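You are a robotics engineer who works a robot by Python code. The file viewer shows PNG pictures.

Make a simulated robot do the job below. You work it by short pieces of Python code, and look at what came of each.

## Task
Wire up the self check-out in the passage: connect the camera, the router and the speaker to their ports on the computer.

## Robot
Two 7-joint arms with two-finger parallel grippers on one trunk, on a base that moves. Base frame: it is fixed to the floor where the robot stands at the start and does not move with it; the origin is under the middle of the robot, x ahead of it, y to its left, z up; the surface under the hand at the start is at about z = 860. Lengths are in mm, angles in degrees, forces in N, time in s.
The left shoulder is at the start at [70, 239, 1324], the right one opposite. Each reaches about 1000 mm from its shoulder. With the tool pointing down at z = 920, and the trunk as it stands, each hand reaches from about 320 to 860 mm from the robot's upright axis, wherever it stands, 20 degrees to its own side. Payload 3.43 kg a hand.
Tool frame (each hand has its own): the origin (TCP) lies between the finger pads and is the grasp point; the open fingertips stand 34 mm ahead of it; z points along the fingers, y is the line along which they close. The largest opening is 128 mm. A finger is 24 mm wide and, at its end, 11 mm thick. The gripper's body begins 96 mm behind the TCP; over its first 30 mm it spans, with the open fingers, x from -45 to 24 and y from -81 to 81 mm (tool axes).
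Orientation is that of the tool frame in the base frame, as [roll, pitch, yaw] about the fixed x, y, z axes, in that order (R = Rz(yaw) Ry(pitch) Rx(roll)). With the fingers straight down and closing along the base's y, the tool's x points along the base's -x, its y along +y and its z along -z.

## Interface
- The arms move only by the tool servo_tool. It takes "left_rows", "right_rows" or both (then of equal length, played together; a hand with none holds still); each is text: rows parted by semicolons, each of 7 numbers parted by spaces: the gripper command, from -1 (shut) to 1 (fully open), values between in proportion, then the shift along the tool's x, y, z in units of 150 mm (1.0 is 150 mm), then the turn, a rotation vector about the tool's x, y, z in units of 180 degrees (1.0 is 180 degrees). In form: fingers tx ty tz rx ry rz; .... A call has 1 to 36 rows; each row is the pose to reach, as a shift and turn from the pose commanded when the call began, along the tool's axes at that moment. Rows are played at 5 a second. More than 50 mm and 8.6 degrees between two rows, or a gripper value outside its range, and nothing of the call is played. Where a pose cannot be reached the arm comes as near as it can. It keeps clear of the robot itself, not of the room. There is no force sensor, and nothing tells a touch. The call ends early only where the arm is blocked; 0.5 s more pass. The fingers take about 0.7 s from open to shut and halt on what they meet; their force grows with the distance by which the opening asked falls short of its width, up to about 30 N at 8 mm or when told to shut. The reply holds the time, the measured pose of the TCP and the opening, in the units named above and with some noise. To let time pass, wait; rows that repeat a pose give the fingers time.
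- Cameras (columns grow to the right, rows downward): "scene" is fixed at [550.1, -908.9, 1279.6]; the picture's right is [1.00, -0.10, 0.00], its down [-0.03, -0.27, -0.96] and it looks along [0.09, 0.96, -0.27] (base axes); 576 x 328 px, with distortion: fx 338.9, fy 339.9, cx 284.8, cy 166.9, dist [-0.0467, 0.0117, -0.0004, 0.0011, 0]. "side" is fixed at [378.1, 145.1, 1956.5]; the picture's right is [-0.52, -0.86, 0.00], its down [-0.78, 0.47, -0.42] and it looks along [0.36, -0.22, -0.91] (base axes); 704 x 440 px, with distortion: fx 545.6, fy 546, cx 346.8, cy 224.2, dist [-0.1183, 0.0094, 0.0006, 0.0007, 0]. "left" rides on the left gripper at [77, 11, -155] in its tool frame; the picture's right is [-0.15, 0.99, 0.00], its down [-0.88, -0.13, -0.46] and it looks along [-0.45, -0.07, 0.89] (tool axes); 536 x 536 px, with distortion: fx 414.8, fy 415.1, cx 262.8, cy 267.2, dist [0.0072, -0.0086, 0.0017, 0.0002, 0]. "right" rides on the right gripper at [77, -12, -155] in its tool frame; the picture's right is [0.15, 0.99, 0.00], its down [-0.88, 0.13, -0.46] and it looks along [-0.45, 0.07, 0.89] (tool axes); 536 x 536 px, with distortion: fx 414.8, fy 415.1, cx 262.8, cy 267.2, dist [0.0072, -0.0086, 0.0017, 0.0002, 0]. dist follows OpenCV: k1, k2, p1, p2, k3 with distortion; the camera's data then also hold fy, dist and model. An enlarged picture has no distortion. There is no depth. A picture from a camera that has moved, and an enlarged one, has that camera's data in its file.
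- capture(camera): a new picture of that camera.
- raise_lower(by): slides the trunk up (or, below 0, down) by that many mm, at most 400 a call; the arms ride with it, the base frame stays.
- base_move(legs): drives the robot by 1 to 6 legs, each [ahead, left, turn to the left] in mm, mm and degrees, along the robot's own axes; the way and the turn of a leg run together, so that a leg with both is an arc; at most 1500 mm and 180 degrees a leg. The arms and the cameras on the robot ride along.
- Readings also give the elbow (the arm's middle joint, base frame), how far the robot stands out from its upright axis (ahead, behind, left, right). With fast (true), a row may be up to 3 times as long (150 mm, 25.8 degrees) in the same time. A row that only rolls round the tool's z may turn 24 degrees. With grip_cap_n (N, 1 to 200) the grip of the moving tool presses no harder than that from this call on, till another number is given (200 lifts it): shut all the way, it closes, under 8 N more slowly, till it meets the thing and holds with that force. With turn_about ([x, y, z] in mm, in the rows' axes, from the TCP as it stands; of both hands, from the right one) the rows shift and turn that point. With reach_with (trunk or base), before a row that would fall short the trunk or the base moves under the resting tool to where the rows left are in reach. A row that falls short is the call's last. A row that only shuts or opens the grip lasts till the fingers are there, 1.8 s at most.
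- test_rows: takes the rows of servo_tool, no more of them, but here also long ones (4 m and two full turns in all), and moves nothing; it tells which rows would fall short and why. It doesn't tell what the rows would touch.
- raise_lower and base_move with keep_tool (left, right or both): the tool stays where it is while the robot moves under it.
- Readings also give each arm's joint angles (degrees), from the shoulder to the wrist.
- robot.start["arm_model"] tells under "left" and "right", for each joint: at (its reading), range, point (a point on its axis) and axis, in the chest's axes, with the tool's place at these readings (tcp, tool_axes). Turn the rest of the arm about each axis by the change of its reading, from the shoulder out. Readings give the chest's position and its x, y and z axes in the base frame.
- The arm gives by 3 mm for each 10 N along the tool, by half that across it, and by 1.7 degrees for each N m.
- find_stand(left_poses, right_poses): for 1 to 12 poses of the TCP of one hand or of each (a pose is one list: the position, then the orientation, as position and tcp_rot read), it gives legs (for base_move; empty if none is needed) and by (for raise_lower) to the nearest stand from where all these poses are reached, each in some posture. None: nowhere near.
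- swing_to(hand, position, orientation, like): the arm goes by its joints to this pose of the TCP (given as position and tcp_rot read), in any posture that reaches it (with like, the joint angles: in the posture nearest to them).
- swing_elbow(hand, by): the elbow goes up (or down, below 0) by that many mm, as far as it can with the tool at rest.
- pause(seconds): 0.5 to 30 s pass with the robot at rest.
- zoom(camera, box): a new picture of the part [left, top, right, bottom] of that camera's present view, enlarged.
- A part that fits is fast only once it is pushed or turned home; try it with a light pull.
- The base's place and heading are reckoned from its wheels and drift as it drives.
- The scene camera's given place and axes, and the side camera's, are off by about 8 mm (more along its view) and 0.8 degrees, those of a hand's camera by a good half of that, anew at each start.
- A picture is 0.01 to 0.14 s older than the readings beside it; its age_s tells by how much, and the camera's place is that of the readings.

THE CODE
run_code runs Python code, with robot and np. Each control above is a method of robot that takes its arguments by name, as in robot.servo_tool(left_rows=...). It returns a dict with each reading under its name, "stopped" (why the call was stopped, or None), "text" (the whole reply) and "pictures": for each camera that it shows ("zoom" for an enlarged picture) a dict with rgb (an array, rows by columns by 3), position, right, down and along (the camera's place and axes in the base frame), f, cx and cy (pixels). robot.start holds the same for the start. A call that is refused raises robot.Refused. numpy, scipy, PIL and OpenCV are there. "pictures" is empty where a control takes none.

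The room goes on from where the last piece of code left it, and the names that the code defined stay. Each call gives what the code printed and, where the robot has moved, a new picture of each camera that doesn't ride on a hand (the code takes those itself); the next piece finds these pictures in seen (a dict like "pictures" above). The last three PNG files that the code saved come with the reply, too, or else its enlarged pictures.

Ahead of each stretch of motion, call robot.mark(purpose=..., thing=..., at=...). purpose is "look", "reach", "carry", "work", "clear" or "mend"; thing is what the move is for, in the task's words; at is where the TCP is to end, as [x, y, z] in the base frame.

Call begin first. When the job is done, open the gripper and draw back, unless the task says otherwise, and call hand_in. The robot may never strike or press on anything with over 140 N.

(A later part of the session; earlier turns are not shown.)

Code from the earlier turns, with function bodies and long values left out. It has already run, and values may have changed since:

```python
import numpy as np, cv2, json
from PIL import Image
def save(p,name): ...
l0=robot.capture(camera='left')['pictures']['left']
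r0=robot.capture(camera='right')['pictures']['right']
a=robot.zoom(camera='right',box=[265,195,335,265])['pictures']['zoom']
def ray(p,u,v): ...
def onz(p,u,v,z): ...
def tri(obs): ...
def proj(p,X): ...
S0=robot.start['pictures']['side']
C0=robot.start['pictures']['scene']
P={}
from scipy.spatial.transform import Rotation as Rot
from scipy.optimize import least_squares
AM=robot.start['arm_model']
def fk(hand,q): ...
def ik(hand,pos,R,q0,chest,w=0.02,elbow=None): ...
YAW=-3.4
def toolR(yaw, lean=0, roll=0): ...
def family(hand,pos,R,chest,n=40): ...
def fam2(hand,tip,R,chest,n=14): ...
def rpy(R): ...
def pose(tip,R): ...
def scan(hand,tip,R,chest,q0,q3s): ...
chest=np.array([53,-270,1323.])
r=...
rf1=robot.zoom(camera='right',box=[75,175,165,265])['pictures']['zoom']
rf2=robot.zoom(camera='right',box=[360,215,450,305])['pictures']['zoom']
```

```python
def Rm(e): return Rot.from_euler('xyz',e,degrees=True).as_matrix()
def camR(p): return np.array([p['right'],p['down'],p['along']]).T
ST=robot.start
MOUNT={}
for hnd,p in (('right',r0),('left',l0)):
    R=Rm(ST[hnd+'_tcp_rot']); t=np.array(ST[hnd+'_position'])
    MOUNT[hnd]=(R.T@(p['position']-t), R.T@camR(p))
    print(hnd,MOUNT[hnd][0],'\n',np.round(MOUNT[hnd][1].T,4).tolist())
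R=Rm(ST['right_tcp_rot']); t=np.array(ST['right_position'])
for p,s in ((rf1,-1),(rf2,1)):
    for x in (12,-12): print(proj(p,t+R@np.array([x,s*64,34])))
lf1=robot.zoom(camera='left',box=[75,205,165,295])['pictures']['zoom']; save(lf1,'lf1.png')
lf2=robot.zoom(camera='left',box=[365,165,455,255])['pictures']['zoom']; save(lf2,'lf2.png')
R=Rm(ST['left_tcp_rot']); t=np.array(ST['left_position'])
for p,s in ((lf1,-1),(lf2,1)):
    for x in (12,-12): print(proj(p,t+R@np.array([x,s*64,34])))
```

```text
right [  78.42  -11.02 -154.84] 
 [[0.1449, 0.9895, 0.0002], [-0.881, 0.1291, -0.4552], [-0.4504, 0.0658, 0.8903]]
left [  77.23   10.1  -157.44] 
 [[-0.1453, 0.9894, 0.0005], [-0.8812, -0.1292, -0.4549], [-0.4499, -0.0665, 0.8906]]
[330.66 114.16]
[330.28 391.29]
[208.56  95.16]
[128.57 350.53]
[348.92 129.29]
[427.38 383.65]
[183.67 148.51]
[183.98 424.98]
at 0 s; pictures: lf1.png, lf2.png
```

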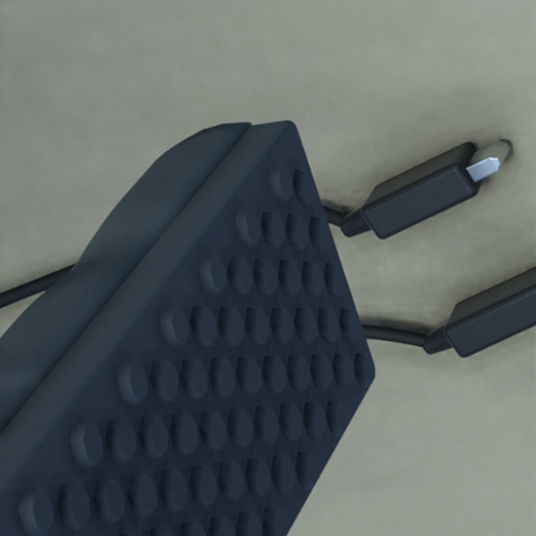

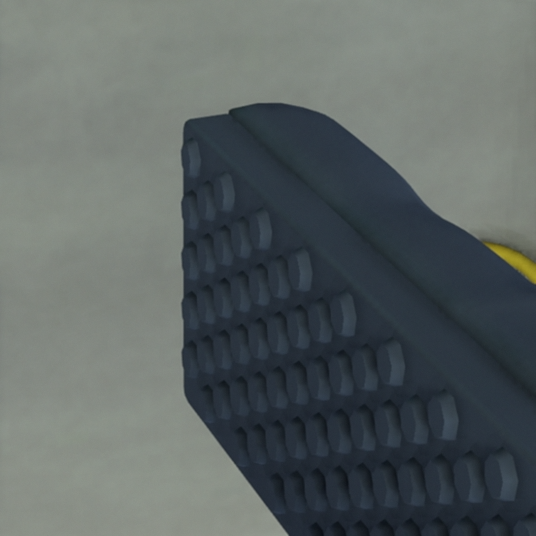

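```python
pics=dict(S0=S0,C0=C0,l0=l0,r0=r0)
def show(r):
    for k in ['stopped','time','left_position','left_tcp_rot','left_width','left_joint angles','left_elbow','right_position','right_tcp_rot','right_width','right_joint angles','right_elbow','robot x, y, heading','stands out','chest position']:
        print(k,r.get(k))
robot.mark(purpose='reach',thing='camera lead (black USB plug); base shifts clear of the wall',at=[398,-271,1333])
r=robot.base_move(legs=[[40,-320,0]])
show(r); print(r['text'][:300]); print(r['pictures'].keys())
R1=r
```

```text
stopped stopped in leg 1: the robot was blocked (the scanner: something stands in an arm's way); the commanded pose is now the measured one
time 3.8
left_position [365.2, -4.3, 1332.8]
left_tcp_rot [179.9, 0.0, -180.0]
left_width 127.8
left_joint angles [167.1, 10.4, -132.6, 124.5, -20.1, 55.7, -122.2]
left_elbow [192.1, 239.7, 1734.7]
right_position [380.3, -289.9, 1332.7]
right_tcp_rot [179.7, -0.1, -179.9]
right_width 128.0
right_joint angles [102.4, 47.2, -55.2, 130.8, -51.9, 115.0, -84.9]
right_elbow [376.1, -587.2, 1408.2]
robot x, y, heading [7.2, -52.8, -0.0]
stands out [458.0, 299.0, 374.0, 620.0]
chest position [12.1, -53.0, 1323.5]
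time: 3.8
left_position: [365.2, -4.3, 1332.8]
left_tcp_rot: [179.9, 0.0, -180.0]
left_width: 127.8
left_joint angles: [167.1, 10.4, -132.6, 124.5, -20.1, 55.7, -122.2]
left_elbow: [192.1, 239.7, 1734.7]
right_position: [380.3, -289.9, 1332.7]
right_tcp_rot: [179.7, -0.1, -179.9]
right_width: 128.0

dict_keys([])
at 4 s; pictures: scene, side
```

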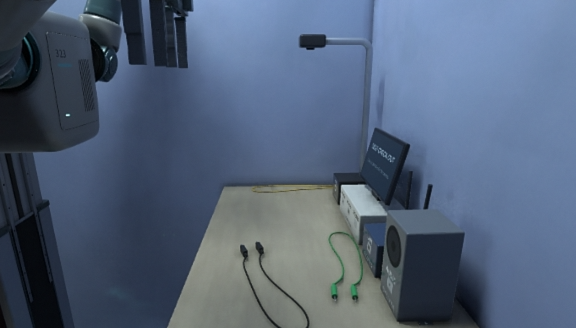

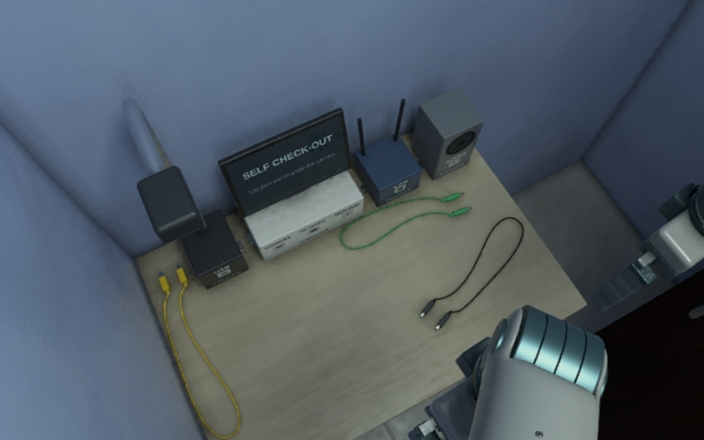

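```python
print(R1['text'])
def bright(p,name,g=0.5):
    Image.fromarray((255*(p['rgb']/255.)**g).astype(np.uint8)).save(name)
n1=robot.zoom(camera='side',box=[480,200,704,440])['pictures']['zoom']; bright(n1,'n1.png')
r1=robot.capture(camera='right')['pictures']['right']; bright(r1,'r1.png',0.6)
l1=robot.capture(camera='left')['pictures']['left']; bright(l1,'l1.png',0.6)
for hnd,p in (('right',r1),('left',l1)):
    R=Rm(R1[hnd+'_tcp_rot']); t=np.array(R1[hnd+'_position'])
    print(hnd,R.T@(p['position']-t), np.round((R.T@camR(p)).T,4).tolist())
```

```text
time: 3.8
left_position: [365.2, -4.3, 1332.8]
left_tcp_rot: [179.9, 0.0, -180.0]
left_width: 127.8
left_joint angles: [167.1, 10.4, -132.6, 124.5, -20.1, 55.7, -122.2]
left_elbow: [192.1, 239.7, 1734.7]
right_position: [380.3, -289.9, 1332.7]
right_tcp_rot: [179.7, -0.1, -179.9]
right_width: 128.0
right_joint angles: [102.4, 47.2, -55.2, 130.8, -51.9, 115.0, -84.9]
right_elbow: [376.1, -587.2, 1408.2]
trunk travel left (down, up): [-804.0, 136.0]
robot x, y, heading: [7.2, -52.8, -0.0]
stands out: [458.0, 299.0, 374.0, 620.0]
chest position: [12.1, -53.0, 1323.5]
chest axes: [[1.0, 0.0009, -0.0029], [-0.0008, 1.0, 0.001], [0.0029, -0.001, 1.0]]
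stopped in leg 1: the robot was blocked (the scanner: something stands in an arm's way); the commanded pose is now the measured one
right [  79.59  -11.85 -154.93] [[0.1453, 0.9893, 0.004], [-0.8809, 0.1312, -0.4548], [-0.4505, 0.0625, 0.8906]]
left [  77.3    12.47 -157.28] [[-0.1438, 0.9896, 0.0029], [-0.8809, -0.1267, -0.4561], [-0.451, -0.0682, 0.89]]
at 4 s; pictures: n1.png, r1.png, l1.png
```

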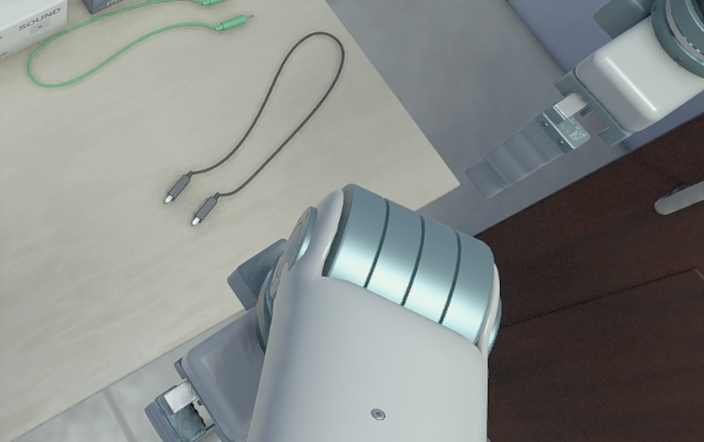

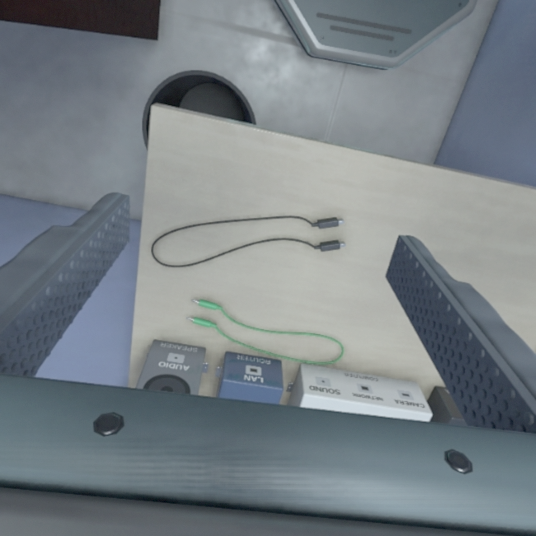

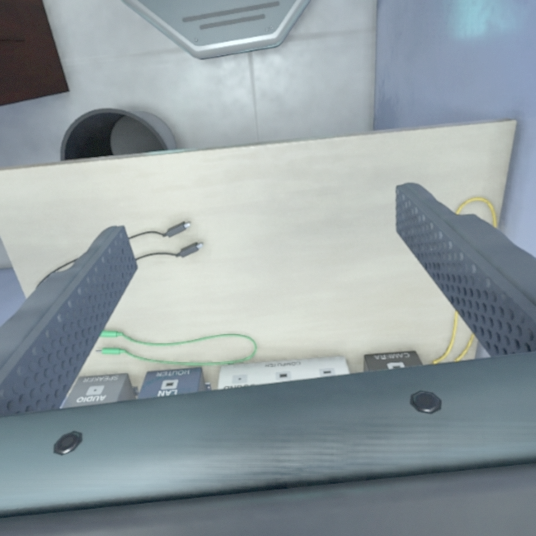

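```python
def scanS(hand,tip,R,stand,q0,q3s):
    bx,by,th,z=stand; Rb=Rot.from_euler('z',th,degrees=True).as_matrix(); ch=np.array([bx,by,z])
    pos=Rb.T@(np.array(tip,float)-34*R[:,2]-ch); Rl=Rb.T@R
    lo,hi=np.array(AM[hand]['range']).T
    q=np.array(q0,float)
    for q3 in q3s:
        def f(q):
            p,Rq,pts=fk(hand,q)
            return np.concatenate([p-pos,300*Rot.from_matrix(Rq@Rl.T).as_rotvec(),[q[2]-q3]])
        s=least_squares(f,q); q=s.x
        ok=(q>=lo).all() and (q<=hi).all() and np.linalg.norm(s.fun)<1
        print('   ',q.round(0),(Rb@fk(hand,q)[2][3]+ch).round(0),'' if ok else 'X')
for nm,(u0,v0),(u1,v1) in [('K1',(160,231),(310,213)),('K2',(183,406),(329,388))]:
    A=onz(a,u0,v0,879);B=onz(a,u1,v1,879); print(nm,A,B,np.degrees(np.arctan2(*(B-A)[1::-1])))
stand=(125,-95,24,1323)
for nm,tip,R,q0 in [('blk',[518,-165,872],toolR(104,5,0),[60,40,-60,130,-120,80,-150]),
                 ('lay+',[640,40,870],toolR(YAW,5,50),[40,25,-60,100,-120,50,-90]),
                 ('lay+40',[620,0,870],toolR(40,5,50),[40,25,-60,100,-120,50,-90]),
                 ('lay-',[640,40,870],toolR(YAW,5,-50),[40,25,-60,100,-120,90,-90]),
                 ('regrasp',[640,40,862],toolR(YAW,18,0),[40,25,-60,100,-120,80,-90]),
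                 ('cam',[795,171,900],toolR(YAW,18,0),[40,25,-60,90,-120,80,-90]),
                 ('y1',[880,289,872],toolR(YAW,30,15),[40,25,-60,70,-120,80,-90]),
                 ('rout',[775,-243,900],toolR(YAW,18,0),[40,25,-60,90,-120,80,-90]),
                 ('grn',[690,-335,862],toolR(-94,18,0),[40,25,-60,90,-120,80,0]),
                 ('spk',[765,-381,900],toolR(YAW,20,0),[40,25,-60,90,-120,80,-90])]:
    print(nm); scanS('right',tip,R,stand,q0,[-45,-60,-80,-100,-120])
```

```text
K1 [ 523.22 -177.95  879.  ] [ 514.92 -148.38  879.  ] 105.68289103391376
K2 [ 561.18 -166.43  879.  ] [ 552.67 -136.91  879.  ] 106.07872325257486
blk
    [  19.   48.  -45.  143. -128.  105. -190.] [ 517. -512. 1044.] X
    [  30.   53.  -60.  143. -126.   97. -184.] [ 558. -521. 1092.] X
    [  47.   57.  -80.  143. -126.   87. -177.] [ 599. -518. 1148.] X
    [  63.   57. -100.  143. -126.   78. -170.] [ 632. -503. 1201.] 
    [  79.   53. -120.  143. -127.   68. -163.] [ 663. -474. 1256.] 
lay+
    [  18.   43.  -45.  120. -134.   48.  -98.] [ 507. -487. 1018.] 
    [  28.   49.  -60.  120. -138.   40.  -87.] [ 550. -498. 1063.] 
    [  43.   52.  -80.  120. -147.   33.  -70.] [ 596. -494. 1117.] 
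    [  58.   52. -100.  120. -161.   28.  -49.] [ 634. -477. 1168.] 
    [  73.   49. -120.  120. -181.   26.  -22.] [ 668. -445. 1221.] X
lay+40
    [  29.   43.  -45.  101.  -84.   69. -162.] [ 561. -463. 1049.] 
    [  38.   48.  -60.  101.  -77.   60. -164.] [ 591. -475. 1092.] 
    [  52.   51.  -80.  100.  -68.   49. -168.] [ 624. -476. 1146.] 
    [  65.   51. -100.  100.  -55.   39. -175.] [ 652. -463. 1196.] X
    [  78.   48. -120.  100.  -37.   31. -189.] [ 677. -436. 1247.] X
lay-
    [  41.  -12.  -45.   61. -189.  142. -126.] [ 500.  -65. 1026.] X
    [  47.   -7.  -60.   61. -162.  141. -110.] [ 542.  -80. 1050.] X
    [  57.   -4.  -80.   61. -130.  134.  -94.] [ 587.  -84. 1098.] X
    [  67.   -4. -100.   61. -106.  122.  -86.] [ 614.  -72. 1155.] X
    [  77.   -7. -120.   61.  -86.  109.  -84.] [ 621.  -44. 1214.] 
regrasp
    [  27.   10.  -45.  114. -170.  121. -106.] [ 499. -245.  955.] X
    [  38.   18.  -60.  114. -154.  115.  -88.] [ 572. -274. 1007.] X
    [  54.   24.  -80.  114. -139.  104.  -70.] [ 643. -281. 1090.] 
    [  70.   24. -100.  114. -130.   91.  -58.] [ 687. -261. 1180.] 
    [  86.   18. -120.  114. -122.   76.  -46.] [ 704. -215. 1278.] 
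cam
    [  50.   -0.  -45.   74. -163.  104. -111.] [ 586. -124. 1066.] 
    [  57.    5.  -60.   74. -148.   99. -101.] [ 625. -147. 1105.] 
    [  68.    9.  -80.   74. -130.   90.  -90.] [ 663. -158. 1170.] 
    [  80.    9. -100.   74. -115.   78.  -82.] [ 682. -150. 1242.] 
    [  91.    5. -120.   74. -100.   64.  -77.] [ 680. -122. 1313.] 
y1
    [  55.  -10.  -45.   46. -172.   69. -107.] [ 569.  -54. 1103.] X
    [  59.   -6.  -60.   46. -160.   68.  -99.] [ 593.  -66. 1124.] 
    [  66.   -4.  -80.   46. -144.   63.  -90.] [ 617.  -72. 1160.] 
    [  74.   -4. -100.   46. -128.   57.  -83.] [ 631.  -66. 1202.] 
    [  81.   -6. -120.   46. -112.   48.  -77.] [ 631.  -49. 1242.] 
rout
    [  33.   59.  -45.  120. -133.   92. -105.] [ 563. -550. 1135.] 
    [  43.   63.  -60.  120. -131.   86. -100.] [ 581. -557. 1177.] 
    [  59.   66.  -80.  120. -128.   79.  -94.] [ 600. -557. 1223.] 
    [  75.   66. -100.  120. -127.   72.  -89.] [ 616. -549. 1265.] 
    [  90.   63. -120.  120. -126.   65.  -83.] [ 633. -534. 1309.] 
grn
    [  28.   59.  -45.  117. -125.  109.  -18.] [ 550. -557. 1126.] 
    [  39.   63.  -60.  117. -120.  102.  -13.] [ 570. -562. 1165.] 
    [  54.   66.  -80.  117. -116.   94.   -9.] [ 592. -561. 1209.] 
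    [  70.   66. -100.  117. -113.   87.   -6.] [ 611. -552. 1249.] 
    [  85.   63. -120.  117. -110.   79.   -3.] [ 630. -535. 1291.] 
spk
    [  21.   82.  -45.  122. -129.   68. -107.] [ 501. -649. 1254.] 
    [  34.   83.  -60.  122. -129.   65. -105.] [ 507. -647. 1268.] 
    [  53.   84.  -80.  122. -129.   63. -103.] [ 514. -645. 1282.] 
    [  71.   84. -100.  122. -129.   62. -101.] [ 520. -642. 1294.] 
    [  89.   83. -120.  122. -129.   59.  -99.] [ 526. -639. 1307.]
at 4 s; pictures: none, as the robot has not moved
```

```python
stand=(95,-85,23,1323)
for nm,tip,R,q0 in [('blk',[519,-163,872],toolR(104,5,0),[60,40,-60,130,-120,80,-150]),
                 ('lay+20',[620,0,870],toolR(20,5,50),[40,25,-60,100,-120,50,-90]),
                 ('y1',[880,289,872],toolR(YAW,33,15),[40,25,-60,70,-120,80,-90]),
                 ('spk',[765,-381,900],toolR(YAW,20,0),[40,25,-60,90,-120,80,-90])]:
    print(nm); scanS('right',tip,R,stand,q0,[-60,-80,-100,-120])
robot.mark(purpose='reach',thing='camera lead (black USB plug); base turns to bring the leads in reach',at=[531,-160,1333])
r=robot.base_move(legs=[[80,-49,23]])
show(r); R2=r
r2=robot.capture(camera='right')['pictures']['right']; save(r2,'r2.png')
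l2=robot.capture(camera='left')['pictures']['left']; save(l2,'l2.png')
```

```text
blk
    [  33.   55.  -60.  138. -123.   94. -188.] [ 530. -522. 1109.] X
    [  49.   58.  -80.  138. -122.   84. -182.] [ 566. -521. 1164.] X
    [  66.   58. -100.  138. -122.   75. -177.] [ 596. -508. 1216.] X
    [  82.   55. -120.  138. -123.   65. -170.] [ 623. -483. 1270.] 
lay+20
    [  35.   53.  -60.  107.  -88.   44. -144.] [ 536. -507. 1101.] 
    [  49.   56.  -80.  107.  -81.   33. -146.] [ 570. -506. 1151.] 
    [  63.   56. -100.  107.  -71.   23. -151.] [ 599. -494. 1198.] 
    [  77.   53. -120.  107.  -49.   14. -168.] [ 626. -469. 1246.] 
y1
    [  61.   -8.  -60.   39. -162.   62. -101.] [ 560.  -50. 1134.] 
    [  67.   -6.  -80.   39. -145.   59.  -93.] [ 579.  -55. 1164.] 
    [  73.   -6. -100.   39. -129.   53.  -85.] [ 590.  -50. 1197.] 
    [  79.   -8. -120.   39. -113.   47.  -80.] [ 591.  -36. 1230.] 
spk
    [  38.   80.  -60.  116. -126.   66. -111.] [ 480. -634. 1256.] 
    [  55.   81.  -80.  116. -126.   63. -109.] [ 488. -632. 1274.] 
    [  73.   81. -100.  116. -126.   60. -106.] [ 495. -629. 1291.] 
    [  91.   80. -120.  116. -125.   57. -104.] [ 504. -624. 1309.] 
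stopped None
time 5.5
left_position [405.6, 90.7, 1332.6]
left_tcp_rot [180.0, 0.1, -158.2]
left_width 127.8
left_joint angles [167.2, 10.4, -132.5, 124.6, -20.1, 55.7, -122.2]
left_elbow [157.6, 255.1, 1735.5]
right_position [524.6, -170.0, 1333.4]
right_tcp_rot [179.9, 0.0, -158.2]
right_width 128.0
right_joint angles [102.5, 47.2, -55.2, 130.9, -51.8, 115.0, -84.8]
right_elbow [634.6, -446.8, 1409.0]
robot x, y, heading [92.5, -83.2, 21.6]
stands out [456.0, 299.0, 374.0, 620.0]
chest position [94.2, -86.5, 1322.5]
at 6 s; pictures: scene, side, r2.png, l2.png
```

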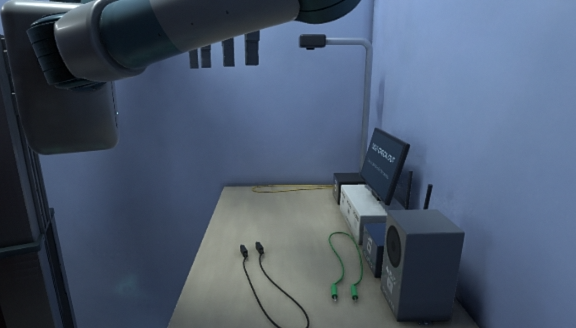

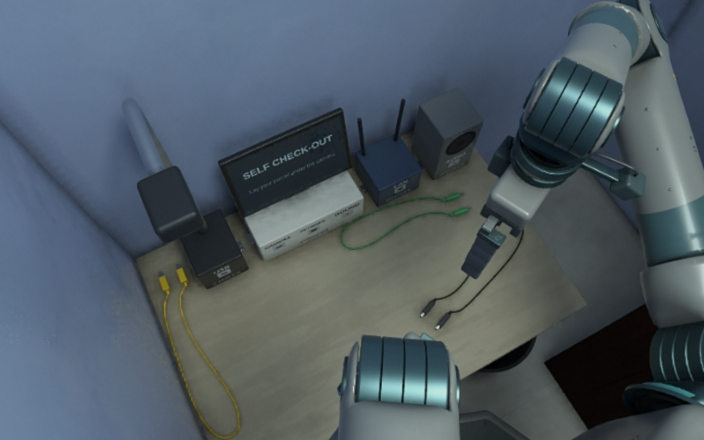

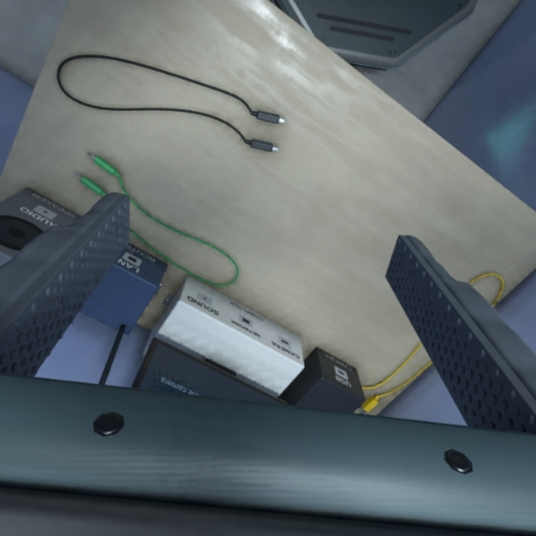

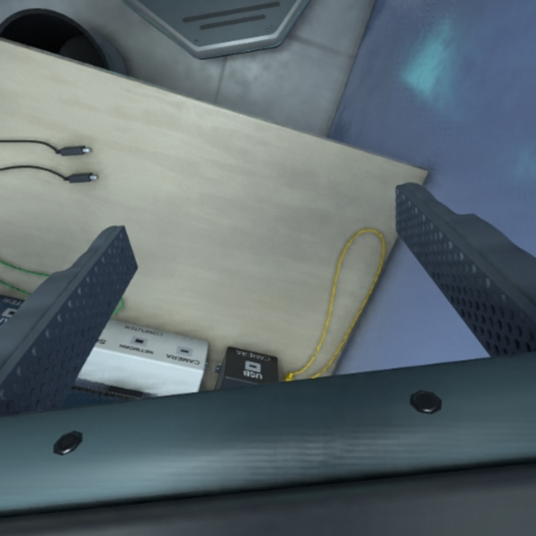

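```python
def Z(cam,cx,cy,half,name=None):
    H={'side':(704,440),'scene':(576,328),'left':(536,536),'right':(536,536)}[cam]
    hx=half*H[0]/H[1]; hy=half
    x0=min(max(cx-hx,0),H[0]-2*hx); y0=min(max(cy-hy,0),H[1]-2*hy)
    p=robot.zoom(camera=cam,box=[int(round(x0)),int(round(y0)),int(round(x0+2*hx)),int(round(y0+2*hy))])['pictures']['zoom']
    p['cam']=cam
    if name: save(p,name+'.png'); pics[name]=p
    return p
Z('right',265,132,35,'k2r'); Z('left',78,165,35,'k2l'); Z('right',372,395,35,'y2r')
```

```text
at 6 s; pictures: k2r.png, k2l.png, y2r.png
```

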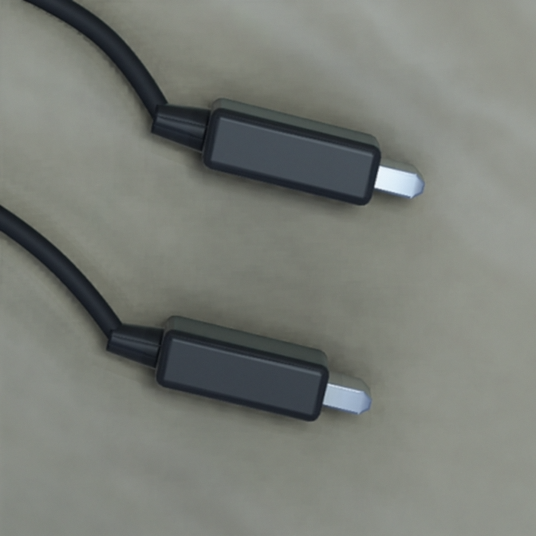

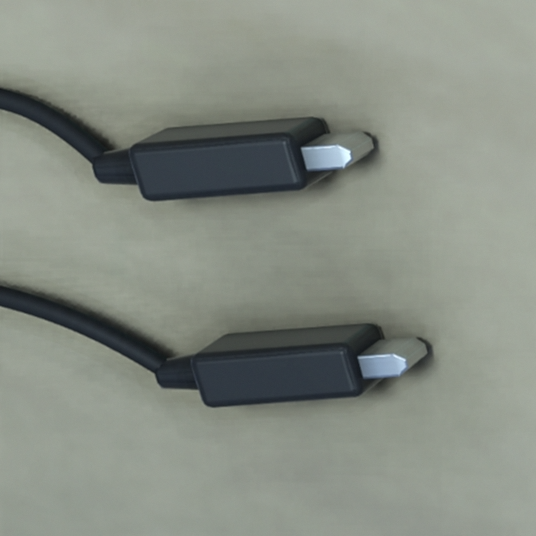

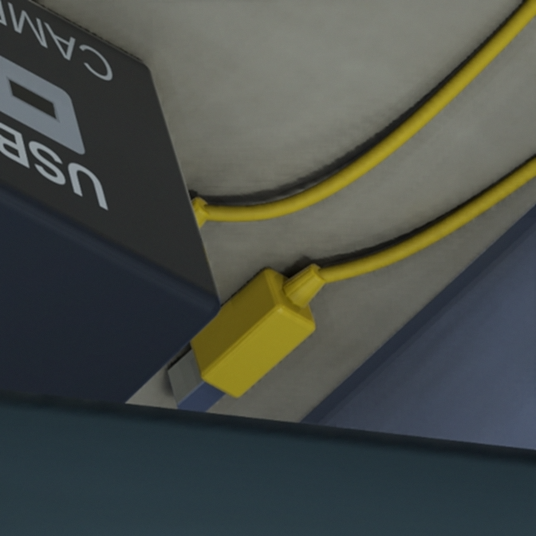

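```python
from scipy.spatial.transform import Slerp
from scipy.interpolate import CubicSpline, PchipInterpolator
p=pics['k2r']
for nm,cs in [('K1',[(211,106),(382,144),(370,207),(201,165)]),('K2',[(165,326),(331,364),(319,423),(155,384)])]:
    X=np.array([onz(p,u,v,878) for u,v in cs]); dd=X[1]+X[2]-X[0]-X[3]
    print(nm,X.mean(0),np.degrees(np.arctan2(dd[1],dd[0])),np.linalg.norm(dd)/2,np.linalg.norm(X[2]+X[3]-X[0]-X[1])/2)
CMD={'p':np.array(R2['right_position']),'R':Rm(R2['right_tcp_rot']),'g':1.0}
def G(mm): return float(np.clip(mm/64.0-1,-1,1))
def tipof(p,R): return p+34*R[:,2]
def mkrows(poses,base=None):
    base=base or CMD; out=[]
    for tip,R,g in poses:
        p=np.array(tip)-34*R[:,2]
        t=base['R'].T@(p-base['p'])/150; rv=Rot.from_matrix(base['R'].T@R).as_rotvec()/np.pi
        out.append(' '.join('%.5f'%v for v in [g,*t,*rv]))
    return '; '.join(out)
def path(wps,step=38,astep=7.0,start=None,ease=True,nmin=2):
    # wps: list of (tip,R,g); smooth path through them, eased at both ends
    s0=start or (tipof(CMD['p'],CMD['R']),CMD['R'],CMD['g'])
    W=[s0]+list(wps)
    T=np.array([w[0] for w in W],float); RR=Rot.from_matrix([w[1] for w in W]); gg=np.array([w[2] for w in W])
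    d=[max(np.linalg.norm(T[i+1]-T[i])/step,np.degrees((RR[i].inv()*RR[i+1]).magnitude())/astep,1e-3) for i in range(len(W)-1)]
    s=np.concatenate([[0],np.cumsum(d)])
    sp=PchipInterpolator(s,T) if len(W)>2 else (lambda x: T[0]+(T[1]-T[0])*x/s[1])
    sl=Slerp(s,RR)
    n=max(nmin,int(np.ceil(s[-1]*1.0))+ (1 if ease else 0))
    while True:
        v=np.ones(n)
        if ease and n>=3: v[0]=.55; v[-1]=.4
        if ease and n>=7: v[1]=.9; v[-2]=.8
        u=np.cumsum(v)/v.sum()*s[-1]; u[-1]=s[-1]
        poses=[(np.array(sp(x)),sl(x).as_matrix(),float(np.interp(x,s,gg))) for x in u]
        prev=s0; ok=True
        for q in poses:
            if np.linalg.norm((q[0]-34*q[1][:,2])-(prev[0]-34*prev[1][:,2]))>48 or np.degrees(Rot.from_matrix(prev[1].T@q[1]).magnitude())>8.3: ok=False
            prev=q
        if ok: return poses
        n+=1
LOG=[]
def play(poses,quiet=False,**kw):
    global LAST
    for i in range(0,len(poses),36):
        ch=poses[i:i+36]
        r=robot.servo_tool(right_rows=mkrows(ch),**kw)
        tip,R,g=ch[-1]
        CMD.update(p=np.array(tip)-34*R[:,2],R=R,g=g); LAST=r
        Rr=Rm(r['right_tcp_rot']); e=np.array(r['right_position'])-CMD['p']; er=np.degrees(Rot.from_matrix(Rr@R.T).as_rotvec())
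        LOG.append((r['time'],CMD['p'].copy(),R.copy(),np.array(r['right_position']),Rr,r['right_width']))
        print('t',r['time'],'rows',len(ch),'stopped',r['stopped'],'tip',tipof(np.array(r['right_position']),Rr),'err',e,er,'w',r['right_width'])
        print('   q',r['right_joint angles'],'elbow',r['right_elbow'],'chest',r['chest position'])
        if r['stopped']: print(r['text']); break
    return r
def test(poses):
    if len(poses)>36:
        idx=np.unique(np.round(np.linspace(0,len(poses)-1,36)).astype(int)); poses=[poses[i] for i in idx]
    r=robot.test_rows(right_rows=mkrows(poses)); print(len(poses),r['text'])
Rk=toolR(103,0,0)
pl=path([([519,-163,925],Rk,G(34))]); test(pl)
pl2=pl+[([519,-163,872],Rk,G(34)),([540,-130,900],toolR(85,0,10),G(34)),([600,-40,890],toolR(40,0,35),G(34)),([620,0,872],toolR(15,0,50),G(34))]; test(pl2)
```

```text
K1 [ 518.95 -164.12  878.  ] 107.66712530578242 31.823639666496103 10.731590011443439
K2 [ 557.13 -152.16  878.  ] 107.37524659397228 31.821240947099195 10.950326369829455
13 right hand would fall short: row 6, 7, 8, 9, 10, 11, 12 (row 6: joint 4 at its end (1 is at the shoulder); short by 7.0 mm and 1.0 degrees; another posture of the arm reaches the last pose; with reach_with the robot looks for a place from which the rows are in reach)
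17 right hand would fall short: row 6, 7, 8, 9, 10, 11, 12 (row 6: joint 4 at its end (1 is at the shoulder); short by 7.0 mm and 1.0 degrees; another posture of the arm reaches the last pose; with reach_with the robot looks for a place from which the rows are in reach)
at 6 s; pictures: scene, side
```

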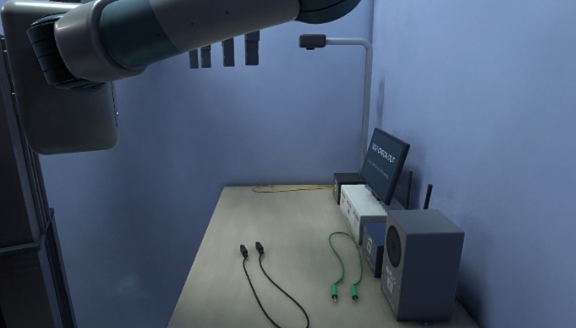

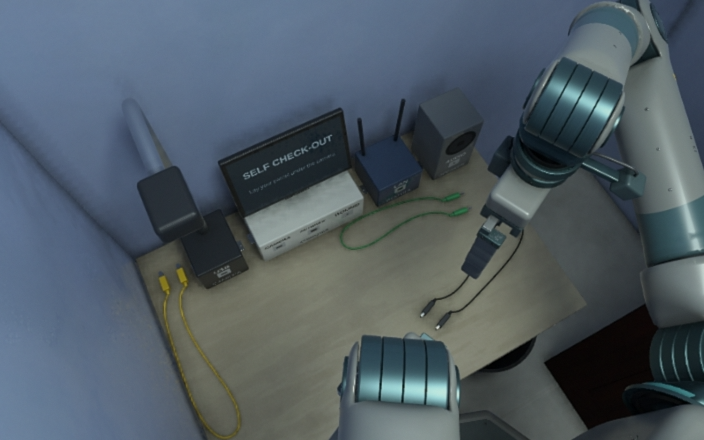

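```python
for yawk in (103,98):
    Rk=toolR(yawk,0,0)
    pl=path([([565,-155,1090],toolR(65,0,0),G(70)),([545,-158,975],toolR(92,0,0),G(40)),([521,-163,915],Rk,G(34))]); test(pl)
    pl2=pl+[([519,-164,872],Rk,G(34)),([540,-130,900],toolR(85,0,10),G(34)),([600,-40,890],toolR(40,0,35),G(34)),([620,0,872],toolR(15,0,50),G(34))]; test(pl2)
```

```text
13 every row is in reach
17 every row is in reach
13 every row is in reach
17 every row is in reach
at 6 s; pictures: scene, side
```

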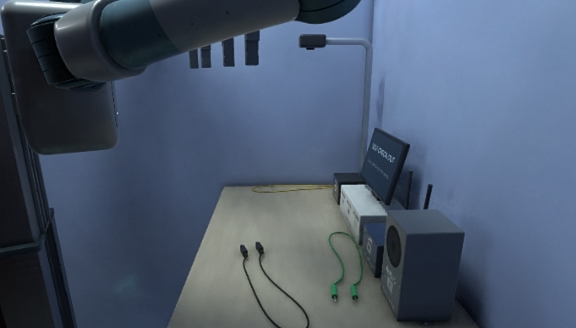

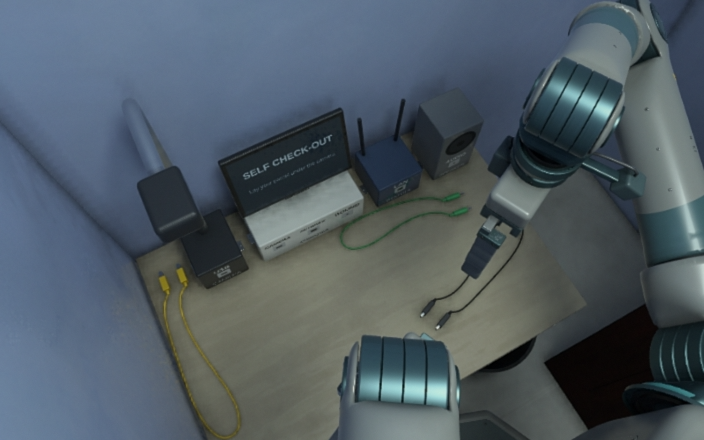

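```python
PORT={k:P[k][0].copy() for k in ['camera','c_cam','c_net','c_snd','router','speaker']}
OBS=[]   # (pic, name, u, v, sigma)
def darkblob(p,u,v,rad):
    g=cv2.GaussianBlur(p['rgb'].astype(np.float32).mean(2),(0,0),1.0)
    H,W=g.shape; best=None
    for thr in np.percentile(g,[.3,1,2,4,8,15,25,35,50,60,70,80,88]):
        n,lab,st,cen=cv2.connectedComponentsWithStats((g<thr).astype(np.uint8))
        for i in range(1,n):
            x,y,w,h,ar=st[i]
            if ar<12 or x==0 or y==0 or x+w==W or y+h==H: continue
            if np.hypot(cen[i][0]-u,cen[i][1]-v)>rad: continue
            mk=(lab==i).astype(np.uint8)
            ring=cv2.dilate(mk,np.ones((11,11)))-cv2.dilate(mk,np.ones((7,7)))
            lo=np.percentile(g[mk>0],30); hi=np.percentile(g[ring>0],15)
            hull=cv2.contourArea(cv2.convexHull(cv2.findNonZero(mk)))+1
            sc=(hi-lo)*min(1,ar/hull)**4
            if best is None or sc>best[0]: best=(sc,mk,lo,np.median(g[ring>0]))
    if best is None: return None
    sc,mk,lo,hi=best; reg=cv2.dilate(mk,np.ones((7,7)))>0
    wgt=np.clip((hi-g)/(hi-lo),0,1); wgt=np.clip((wgt-.3)/.4,0,1)*reg
    yy,xx=np.mgrid[:H,:W]
    return float((wgt*xx).sum()/wgt.sum()),float((wgt*yy).sum()/wgt.sum()),float(wgt.sum()),float(sc)
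def sheet(items,name,sz=260,cols=3):
    tiles=[]
    for p,marks,txt in items:
        im=p['rgb'].copy()
        for u,v in marks: cv2.drawMarker(im,(int(round(u)),int(round(v))),(255,0,0),cv2.MARKER_CROSS,12,1)
        h,w=im.shape[:2]; s=min(h,w); im=im[(h-s)//2:(h+s)//2,(w-s)//2:(w+s)//2]
        im=cv2.resize(im,(sz,sz),interpolation=cv2.INTER_AREA); cv2.putText(im,txt,(3,14),0,.45,(255,255,0),1); tiles.append(im)
    while len(tiles)%cols: tiles.append(np.zeros_like(tiles[0]))
    Image.fromarray(np.vstack([np.hstack(tiles[i:i+cols]) for i in range(0,len(tiles),cols)])).save(name)
items=[]; tmp=[]
for cam,full,ev,lst in [('right',r2,'e2',dict(speaker=(45,213),c_snd=(204,298),c_net=(246,321),c_cam=(286,342),camera=(341,372))),
                   ('left',l2,'e2l',dict(c_net=(139,340),c_cam=(186,351),camera=(252,367))),
                   ('side',S0,'s',dict(camera=(224,272),c_cam=(279,246),c_net=(313,229),c_snd=(346,213),router=(400,187),speaker=(453,162)))]:
    for nm,(u,v) in lst.items():
        p=Z(cam,u,v,40); p['ev']=ev
        o,dv=ray(full,u,v); uu,vv=proj(p,o+500*dv)
        bb=darkblob(p,uu,vv,28); print(cam,nm,bb)
        items.append((p,[bb[:2]] if bb else [],cam+' '+nm)); tmp.append((p,nm,bb))
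sheet(items,'sheet.png',cols=5)
```

```text
right speaker (270.0985229413445, 261.4404035669866, 200.07382202148438, 70.28150939941406)
right c_snd (273.05082025919336, 270.93305173837797, 145.5267333984375, 75.32896423339844)
right c_net (267.24080949847, 267.1138796867692, 948.1505126953125, 85.71572875976562)
right c_cam (258.92199320195044, 267.51780194309157, 558.275146484375, 89.56745910644531)
right camera (268.6366655767615, 272.72862775717323, 492.4672546386719, 81.72517395019531)
left c_net (268.8050853017853, 275.1637846474565, 1210.8177490234375, 105.98274230957031)
left c_cam (258.02161379198077, 268.3724916894198, 744.26416015625, 116.26902770996094)
left camera (273.1223295609076, 263.4627517607013, 694.3668212890625, 101.4854965209961)
side camera (356.2148381481481, 225.11725508564228, 214.77178955078125, 65.32007598876953)
side c_cam (355.4713681900463, 223.9143835224789, 211.87596130371094, 69.4637451171875)
side c_net (356.5218518173559, 226.86356055655105, 325.076171875, 69.1856689453125)
side c_snd (350.0827517021038, 205.82527491623676, 64.199462890625, 73.31854248046875)
side router (350.4521261940116, 231.33181022062152, 278.10089111328125, 55.60297393798828)
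side speaker (354.07865751144845, 227.6516598788727, 37.95433044433594, 44.265384674072266)
at 6 s; pictures: sheet.png
```

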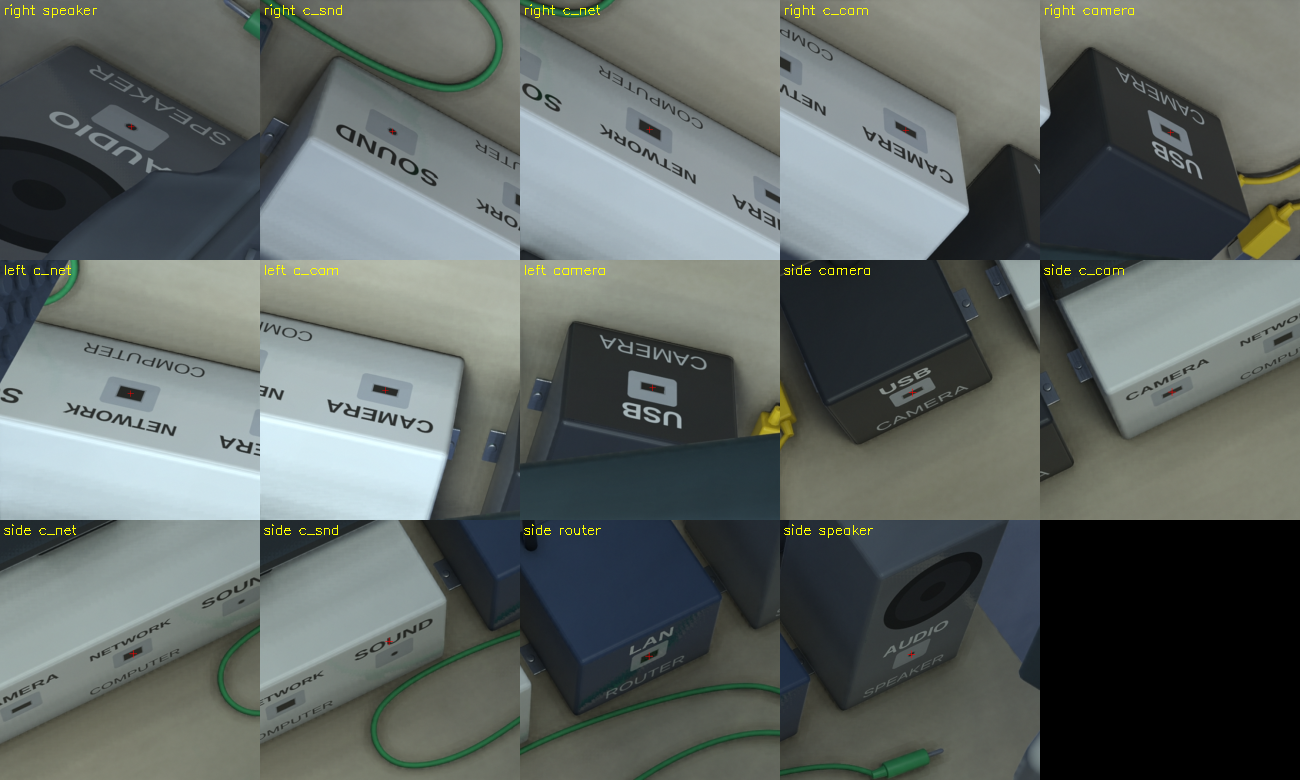

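```python
for p,nm,bb in tmp:
    if p['cam']=='side' and nm=='c_snd': bb=darkblob(p,358,228,12); print(bb)
    OBS.append((p,nm,bb[0],bb[1],0.7))
items=[]; tmp=[]
for nm,(u,v) in dict(camera=(336,190),c_cam=(343,197),c_net=(348,206),c_snd=(354,218),router=(369,245),speaker=(390,284)).items():
    p=Z('scene',u,v,24); p['ev']='c'
    o,dv=ray(C0,u,v); uu,vv=proj(p,o+500*dv)
    bb=darkblob(p,uu,vv,25); print(nm,bb,uu,vv)
    items.append((p,[bb[:2]] if bb else [],nm)); tmp.append((p,nm,bb))
sheet(items,'sheet.png',sz=326,cols=3)
Rk=toolR(104,0,0)
robot.mark(purpose='reach',thing='camera lead: first black USB plug',at=[519,-164,906])
pl=path([([565,-155,1090],toolR(65,0,0),G(70)),([545,-158,975],toolR(92,0,0),G(40)),([521,-163,915],Rk,G(34))])
r=play(pl)
r3=robot.capture(camera='right')['pictures']['right']; save(r3,'r3.png')
```

```text
(359.2093253424994, 226.55954032404205, 42.97235870361328, 55.18584442138672)
camera (282.20142959654254, 148.0742166025932, 40.75358200073242, 25.035003662109375) 286.92936237815354 162.7980575284194
c_cam (297.8017309317677, 162.6771985266246, 97.7116470336914, 12.078369140625) 287.07421895453376 162.45834615625313
c_net (293.7151223437697, 151.1040675160114, 520.1129150390625, 27.447445322167667) 286.97551191434366 162.42389157278916
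c_snd (299.76733047844544, 149.0048330612809, 856.553466796875, 20.631912735527994) 286.7195239791156 162.12907445912975
router (284.78344633353277, 179.77782284554215, 307.6897277832031, 47.02235794067383) 286.36498269209767 162.1581170478002
speaker (282.18441384157234, 164.66584912073276, 78.64318084716797, 51.38228225708008) 285.9938069653763 161.76749780281523
t 9.8 rows 13 stopped None tip [ 519.9 -163.8  914.9] err [-1.1 -0.8 -0.1] [ 0.  -0.   0.1] w 34.5
   q [71.4, 53.1, -97.7, 141.5, -114.8, 85.1, -172.1] elbow [610.4, -484.6, 1229.3] chest [95.8, -84.8, 1323.5]
at 10 s; pictures: scene, side, sheet.png, r3.png
```

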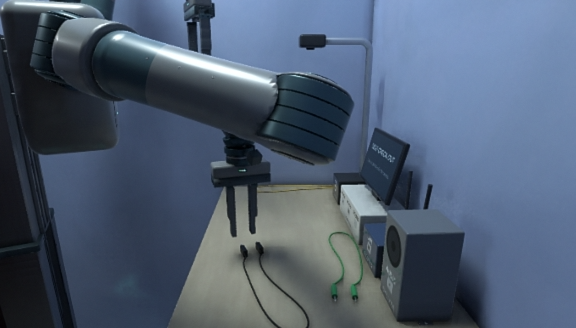

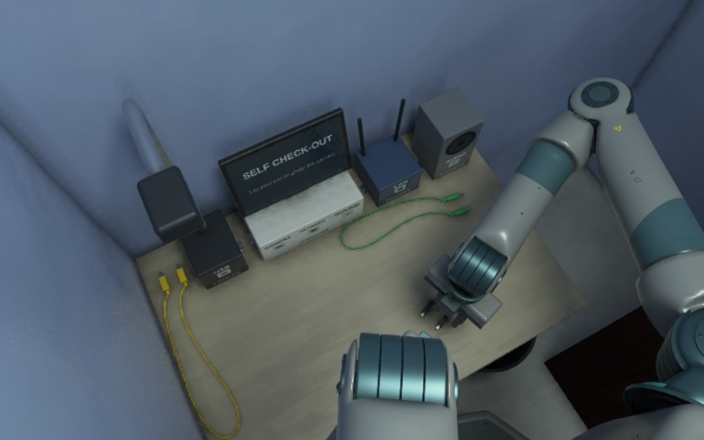

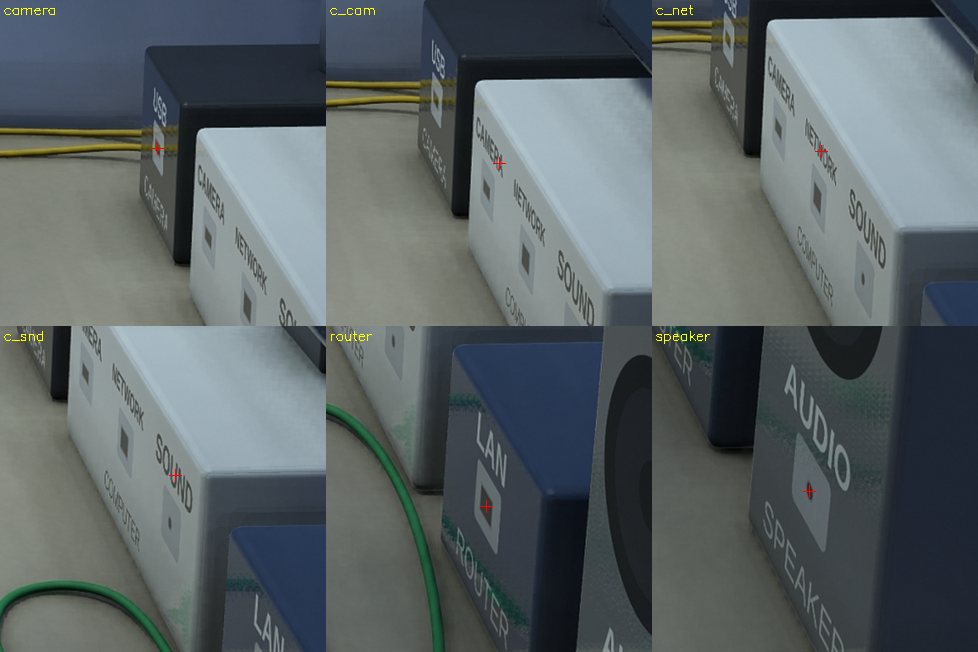

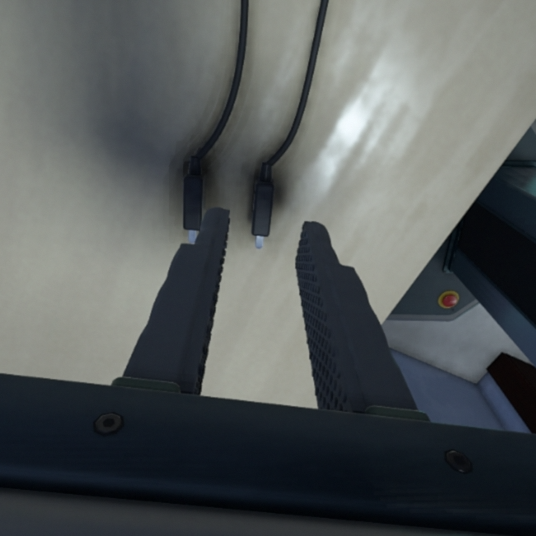

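```python
for (p,nm,bb),guess in zip(tmp,[(282,148),(286,189),(291,198),(295,197),(285,180),(282,165)]):
    bb=darkblob(p,*guess,8); print(nm,bb)
    if bb: OBS.append((p,nm,bb[0],bb[1],1.0))
p=Z('right',255,215,65,'k3r'); p['ev']='e3'
p=Z('scene',247,243,24,'k3c'); p['ev']='c'
p=Z('right',262,210,42,'k3r2'); p['ev']='e3'
R=Rm(LAST['right_tcp_rot']); t=np.array(LAST['right_position'])
print(R.T@(r3['position']-t), CMD['R'].T@(r3['position']-CMD['p']))
```

```text
camera (282.20142959654254, 148.0742166025932, 40.75358200073242, 25.035003662109375)
c_cam (285.08196030342305, 189.2332736042622, 81.43882751464844, 56.952674865722656)
c_net (289.8563762580503, 197.49687416140708, 161.07818603515625, 56.080406188964844)
c_snd (294.45349294453325, 196.97271481258224, 47.10910415649414, 23.15111541748047)
router (284.78344633353277, 179.77782284554215, 307.6897277832031, 47.02235794067383)
speaker (282.18441384157234, 164.66584912073276, 78.64318084716797, 51.38228225708008)
[  76.87  -10.9  -155.3 ] [  77.36   -9.77 -155.2 ]
at 10 s; pictures: k3r.png, k3c.png, k3r2.png
```

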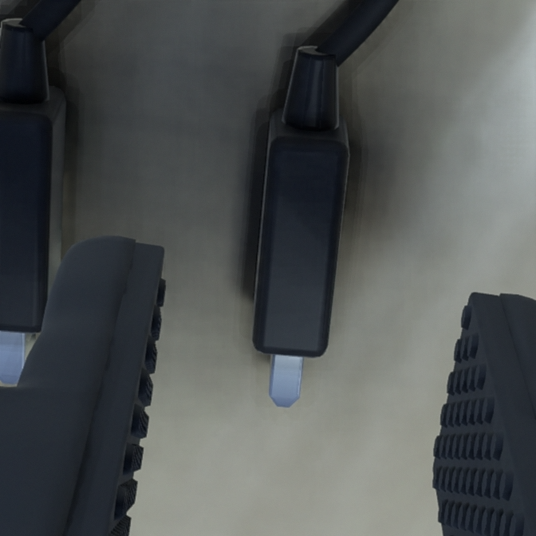

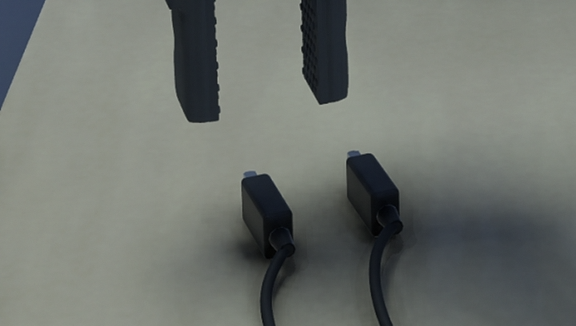

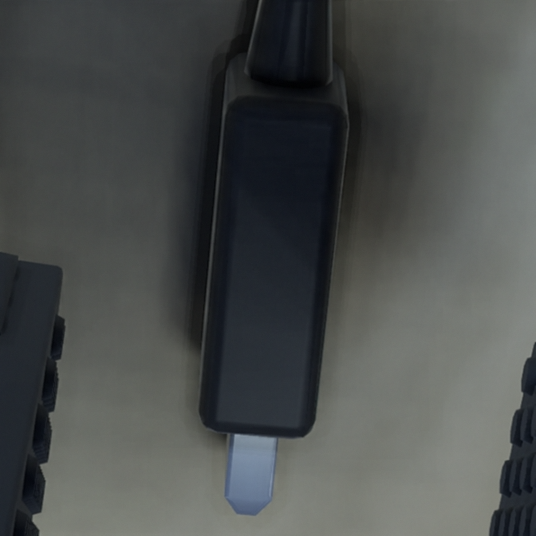

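```python
for p in (r0,r1,r2,l0,l1,l2): print(p['position'],p['along'][2],p['right'][2],p['down'][2])
M0t=np.array([77.2,-11.5,-155.0])
M0R=np.array([[0.1453,0.9894,0.0],[-0.8813,0.1294,-0.4545],[-0.4497,0.0660,0.8908]]).T
U_,_,V_=np.linalg.svd(M0R); M0R=U_@V_
for p,rr in ((r0,ST),(r1,R1),(r2,R2),(r3,LAST)):
    R=Rm(rr['right_tcp_rot']); t=np.array(rr['right_position'])
    print(R.T@(p['position']-t), np.degrees(Rot.from_matrix(R.T@camR(p)@M0R.T).as_rotvec()))
print(np.degrees(Rot.from_matrix(CMD['R'].T@camR(r3)@M0R.T).as_rotvec()))
```

```text
[ 294.1 -250.5 1486.7] -0.8901 0.0033 0.4556
[ 301.  -302.7 1487.7] -0.891 0.0014 0.4539
[ 456.1 -210.7 1489. ] -0.89 0.0021 0.456
[ 280.5   58.9 1490.4] -0.8898 -0.0002 0.4564
[ 287.9    7.9 1490.1] -0.8901 -0.0012 0.4559
[ 328.9   72.9 1489.4] -0.8893 -0.0003 0.4573
[  78.42  -11.02 -154.84] [ 0.   -0.05  0.02]
[  79.59  -11.85 -154.93] [ 0.23 -0.05 -0.  ]
[  78.72  -12.08 -155.62] [-0.03 -0.08 -0.1 ]
[  76.87  -10.9  -155.3 ] [-0.08 -0.08 -0.09]
[-0.08 -0.08 -0.19]
at 10 s; pictures: none, as the robot has not moved
```

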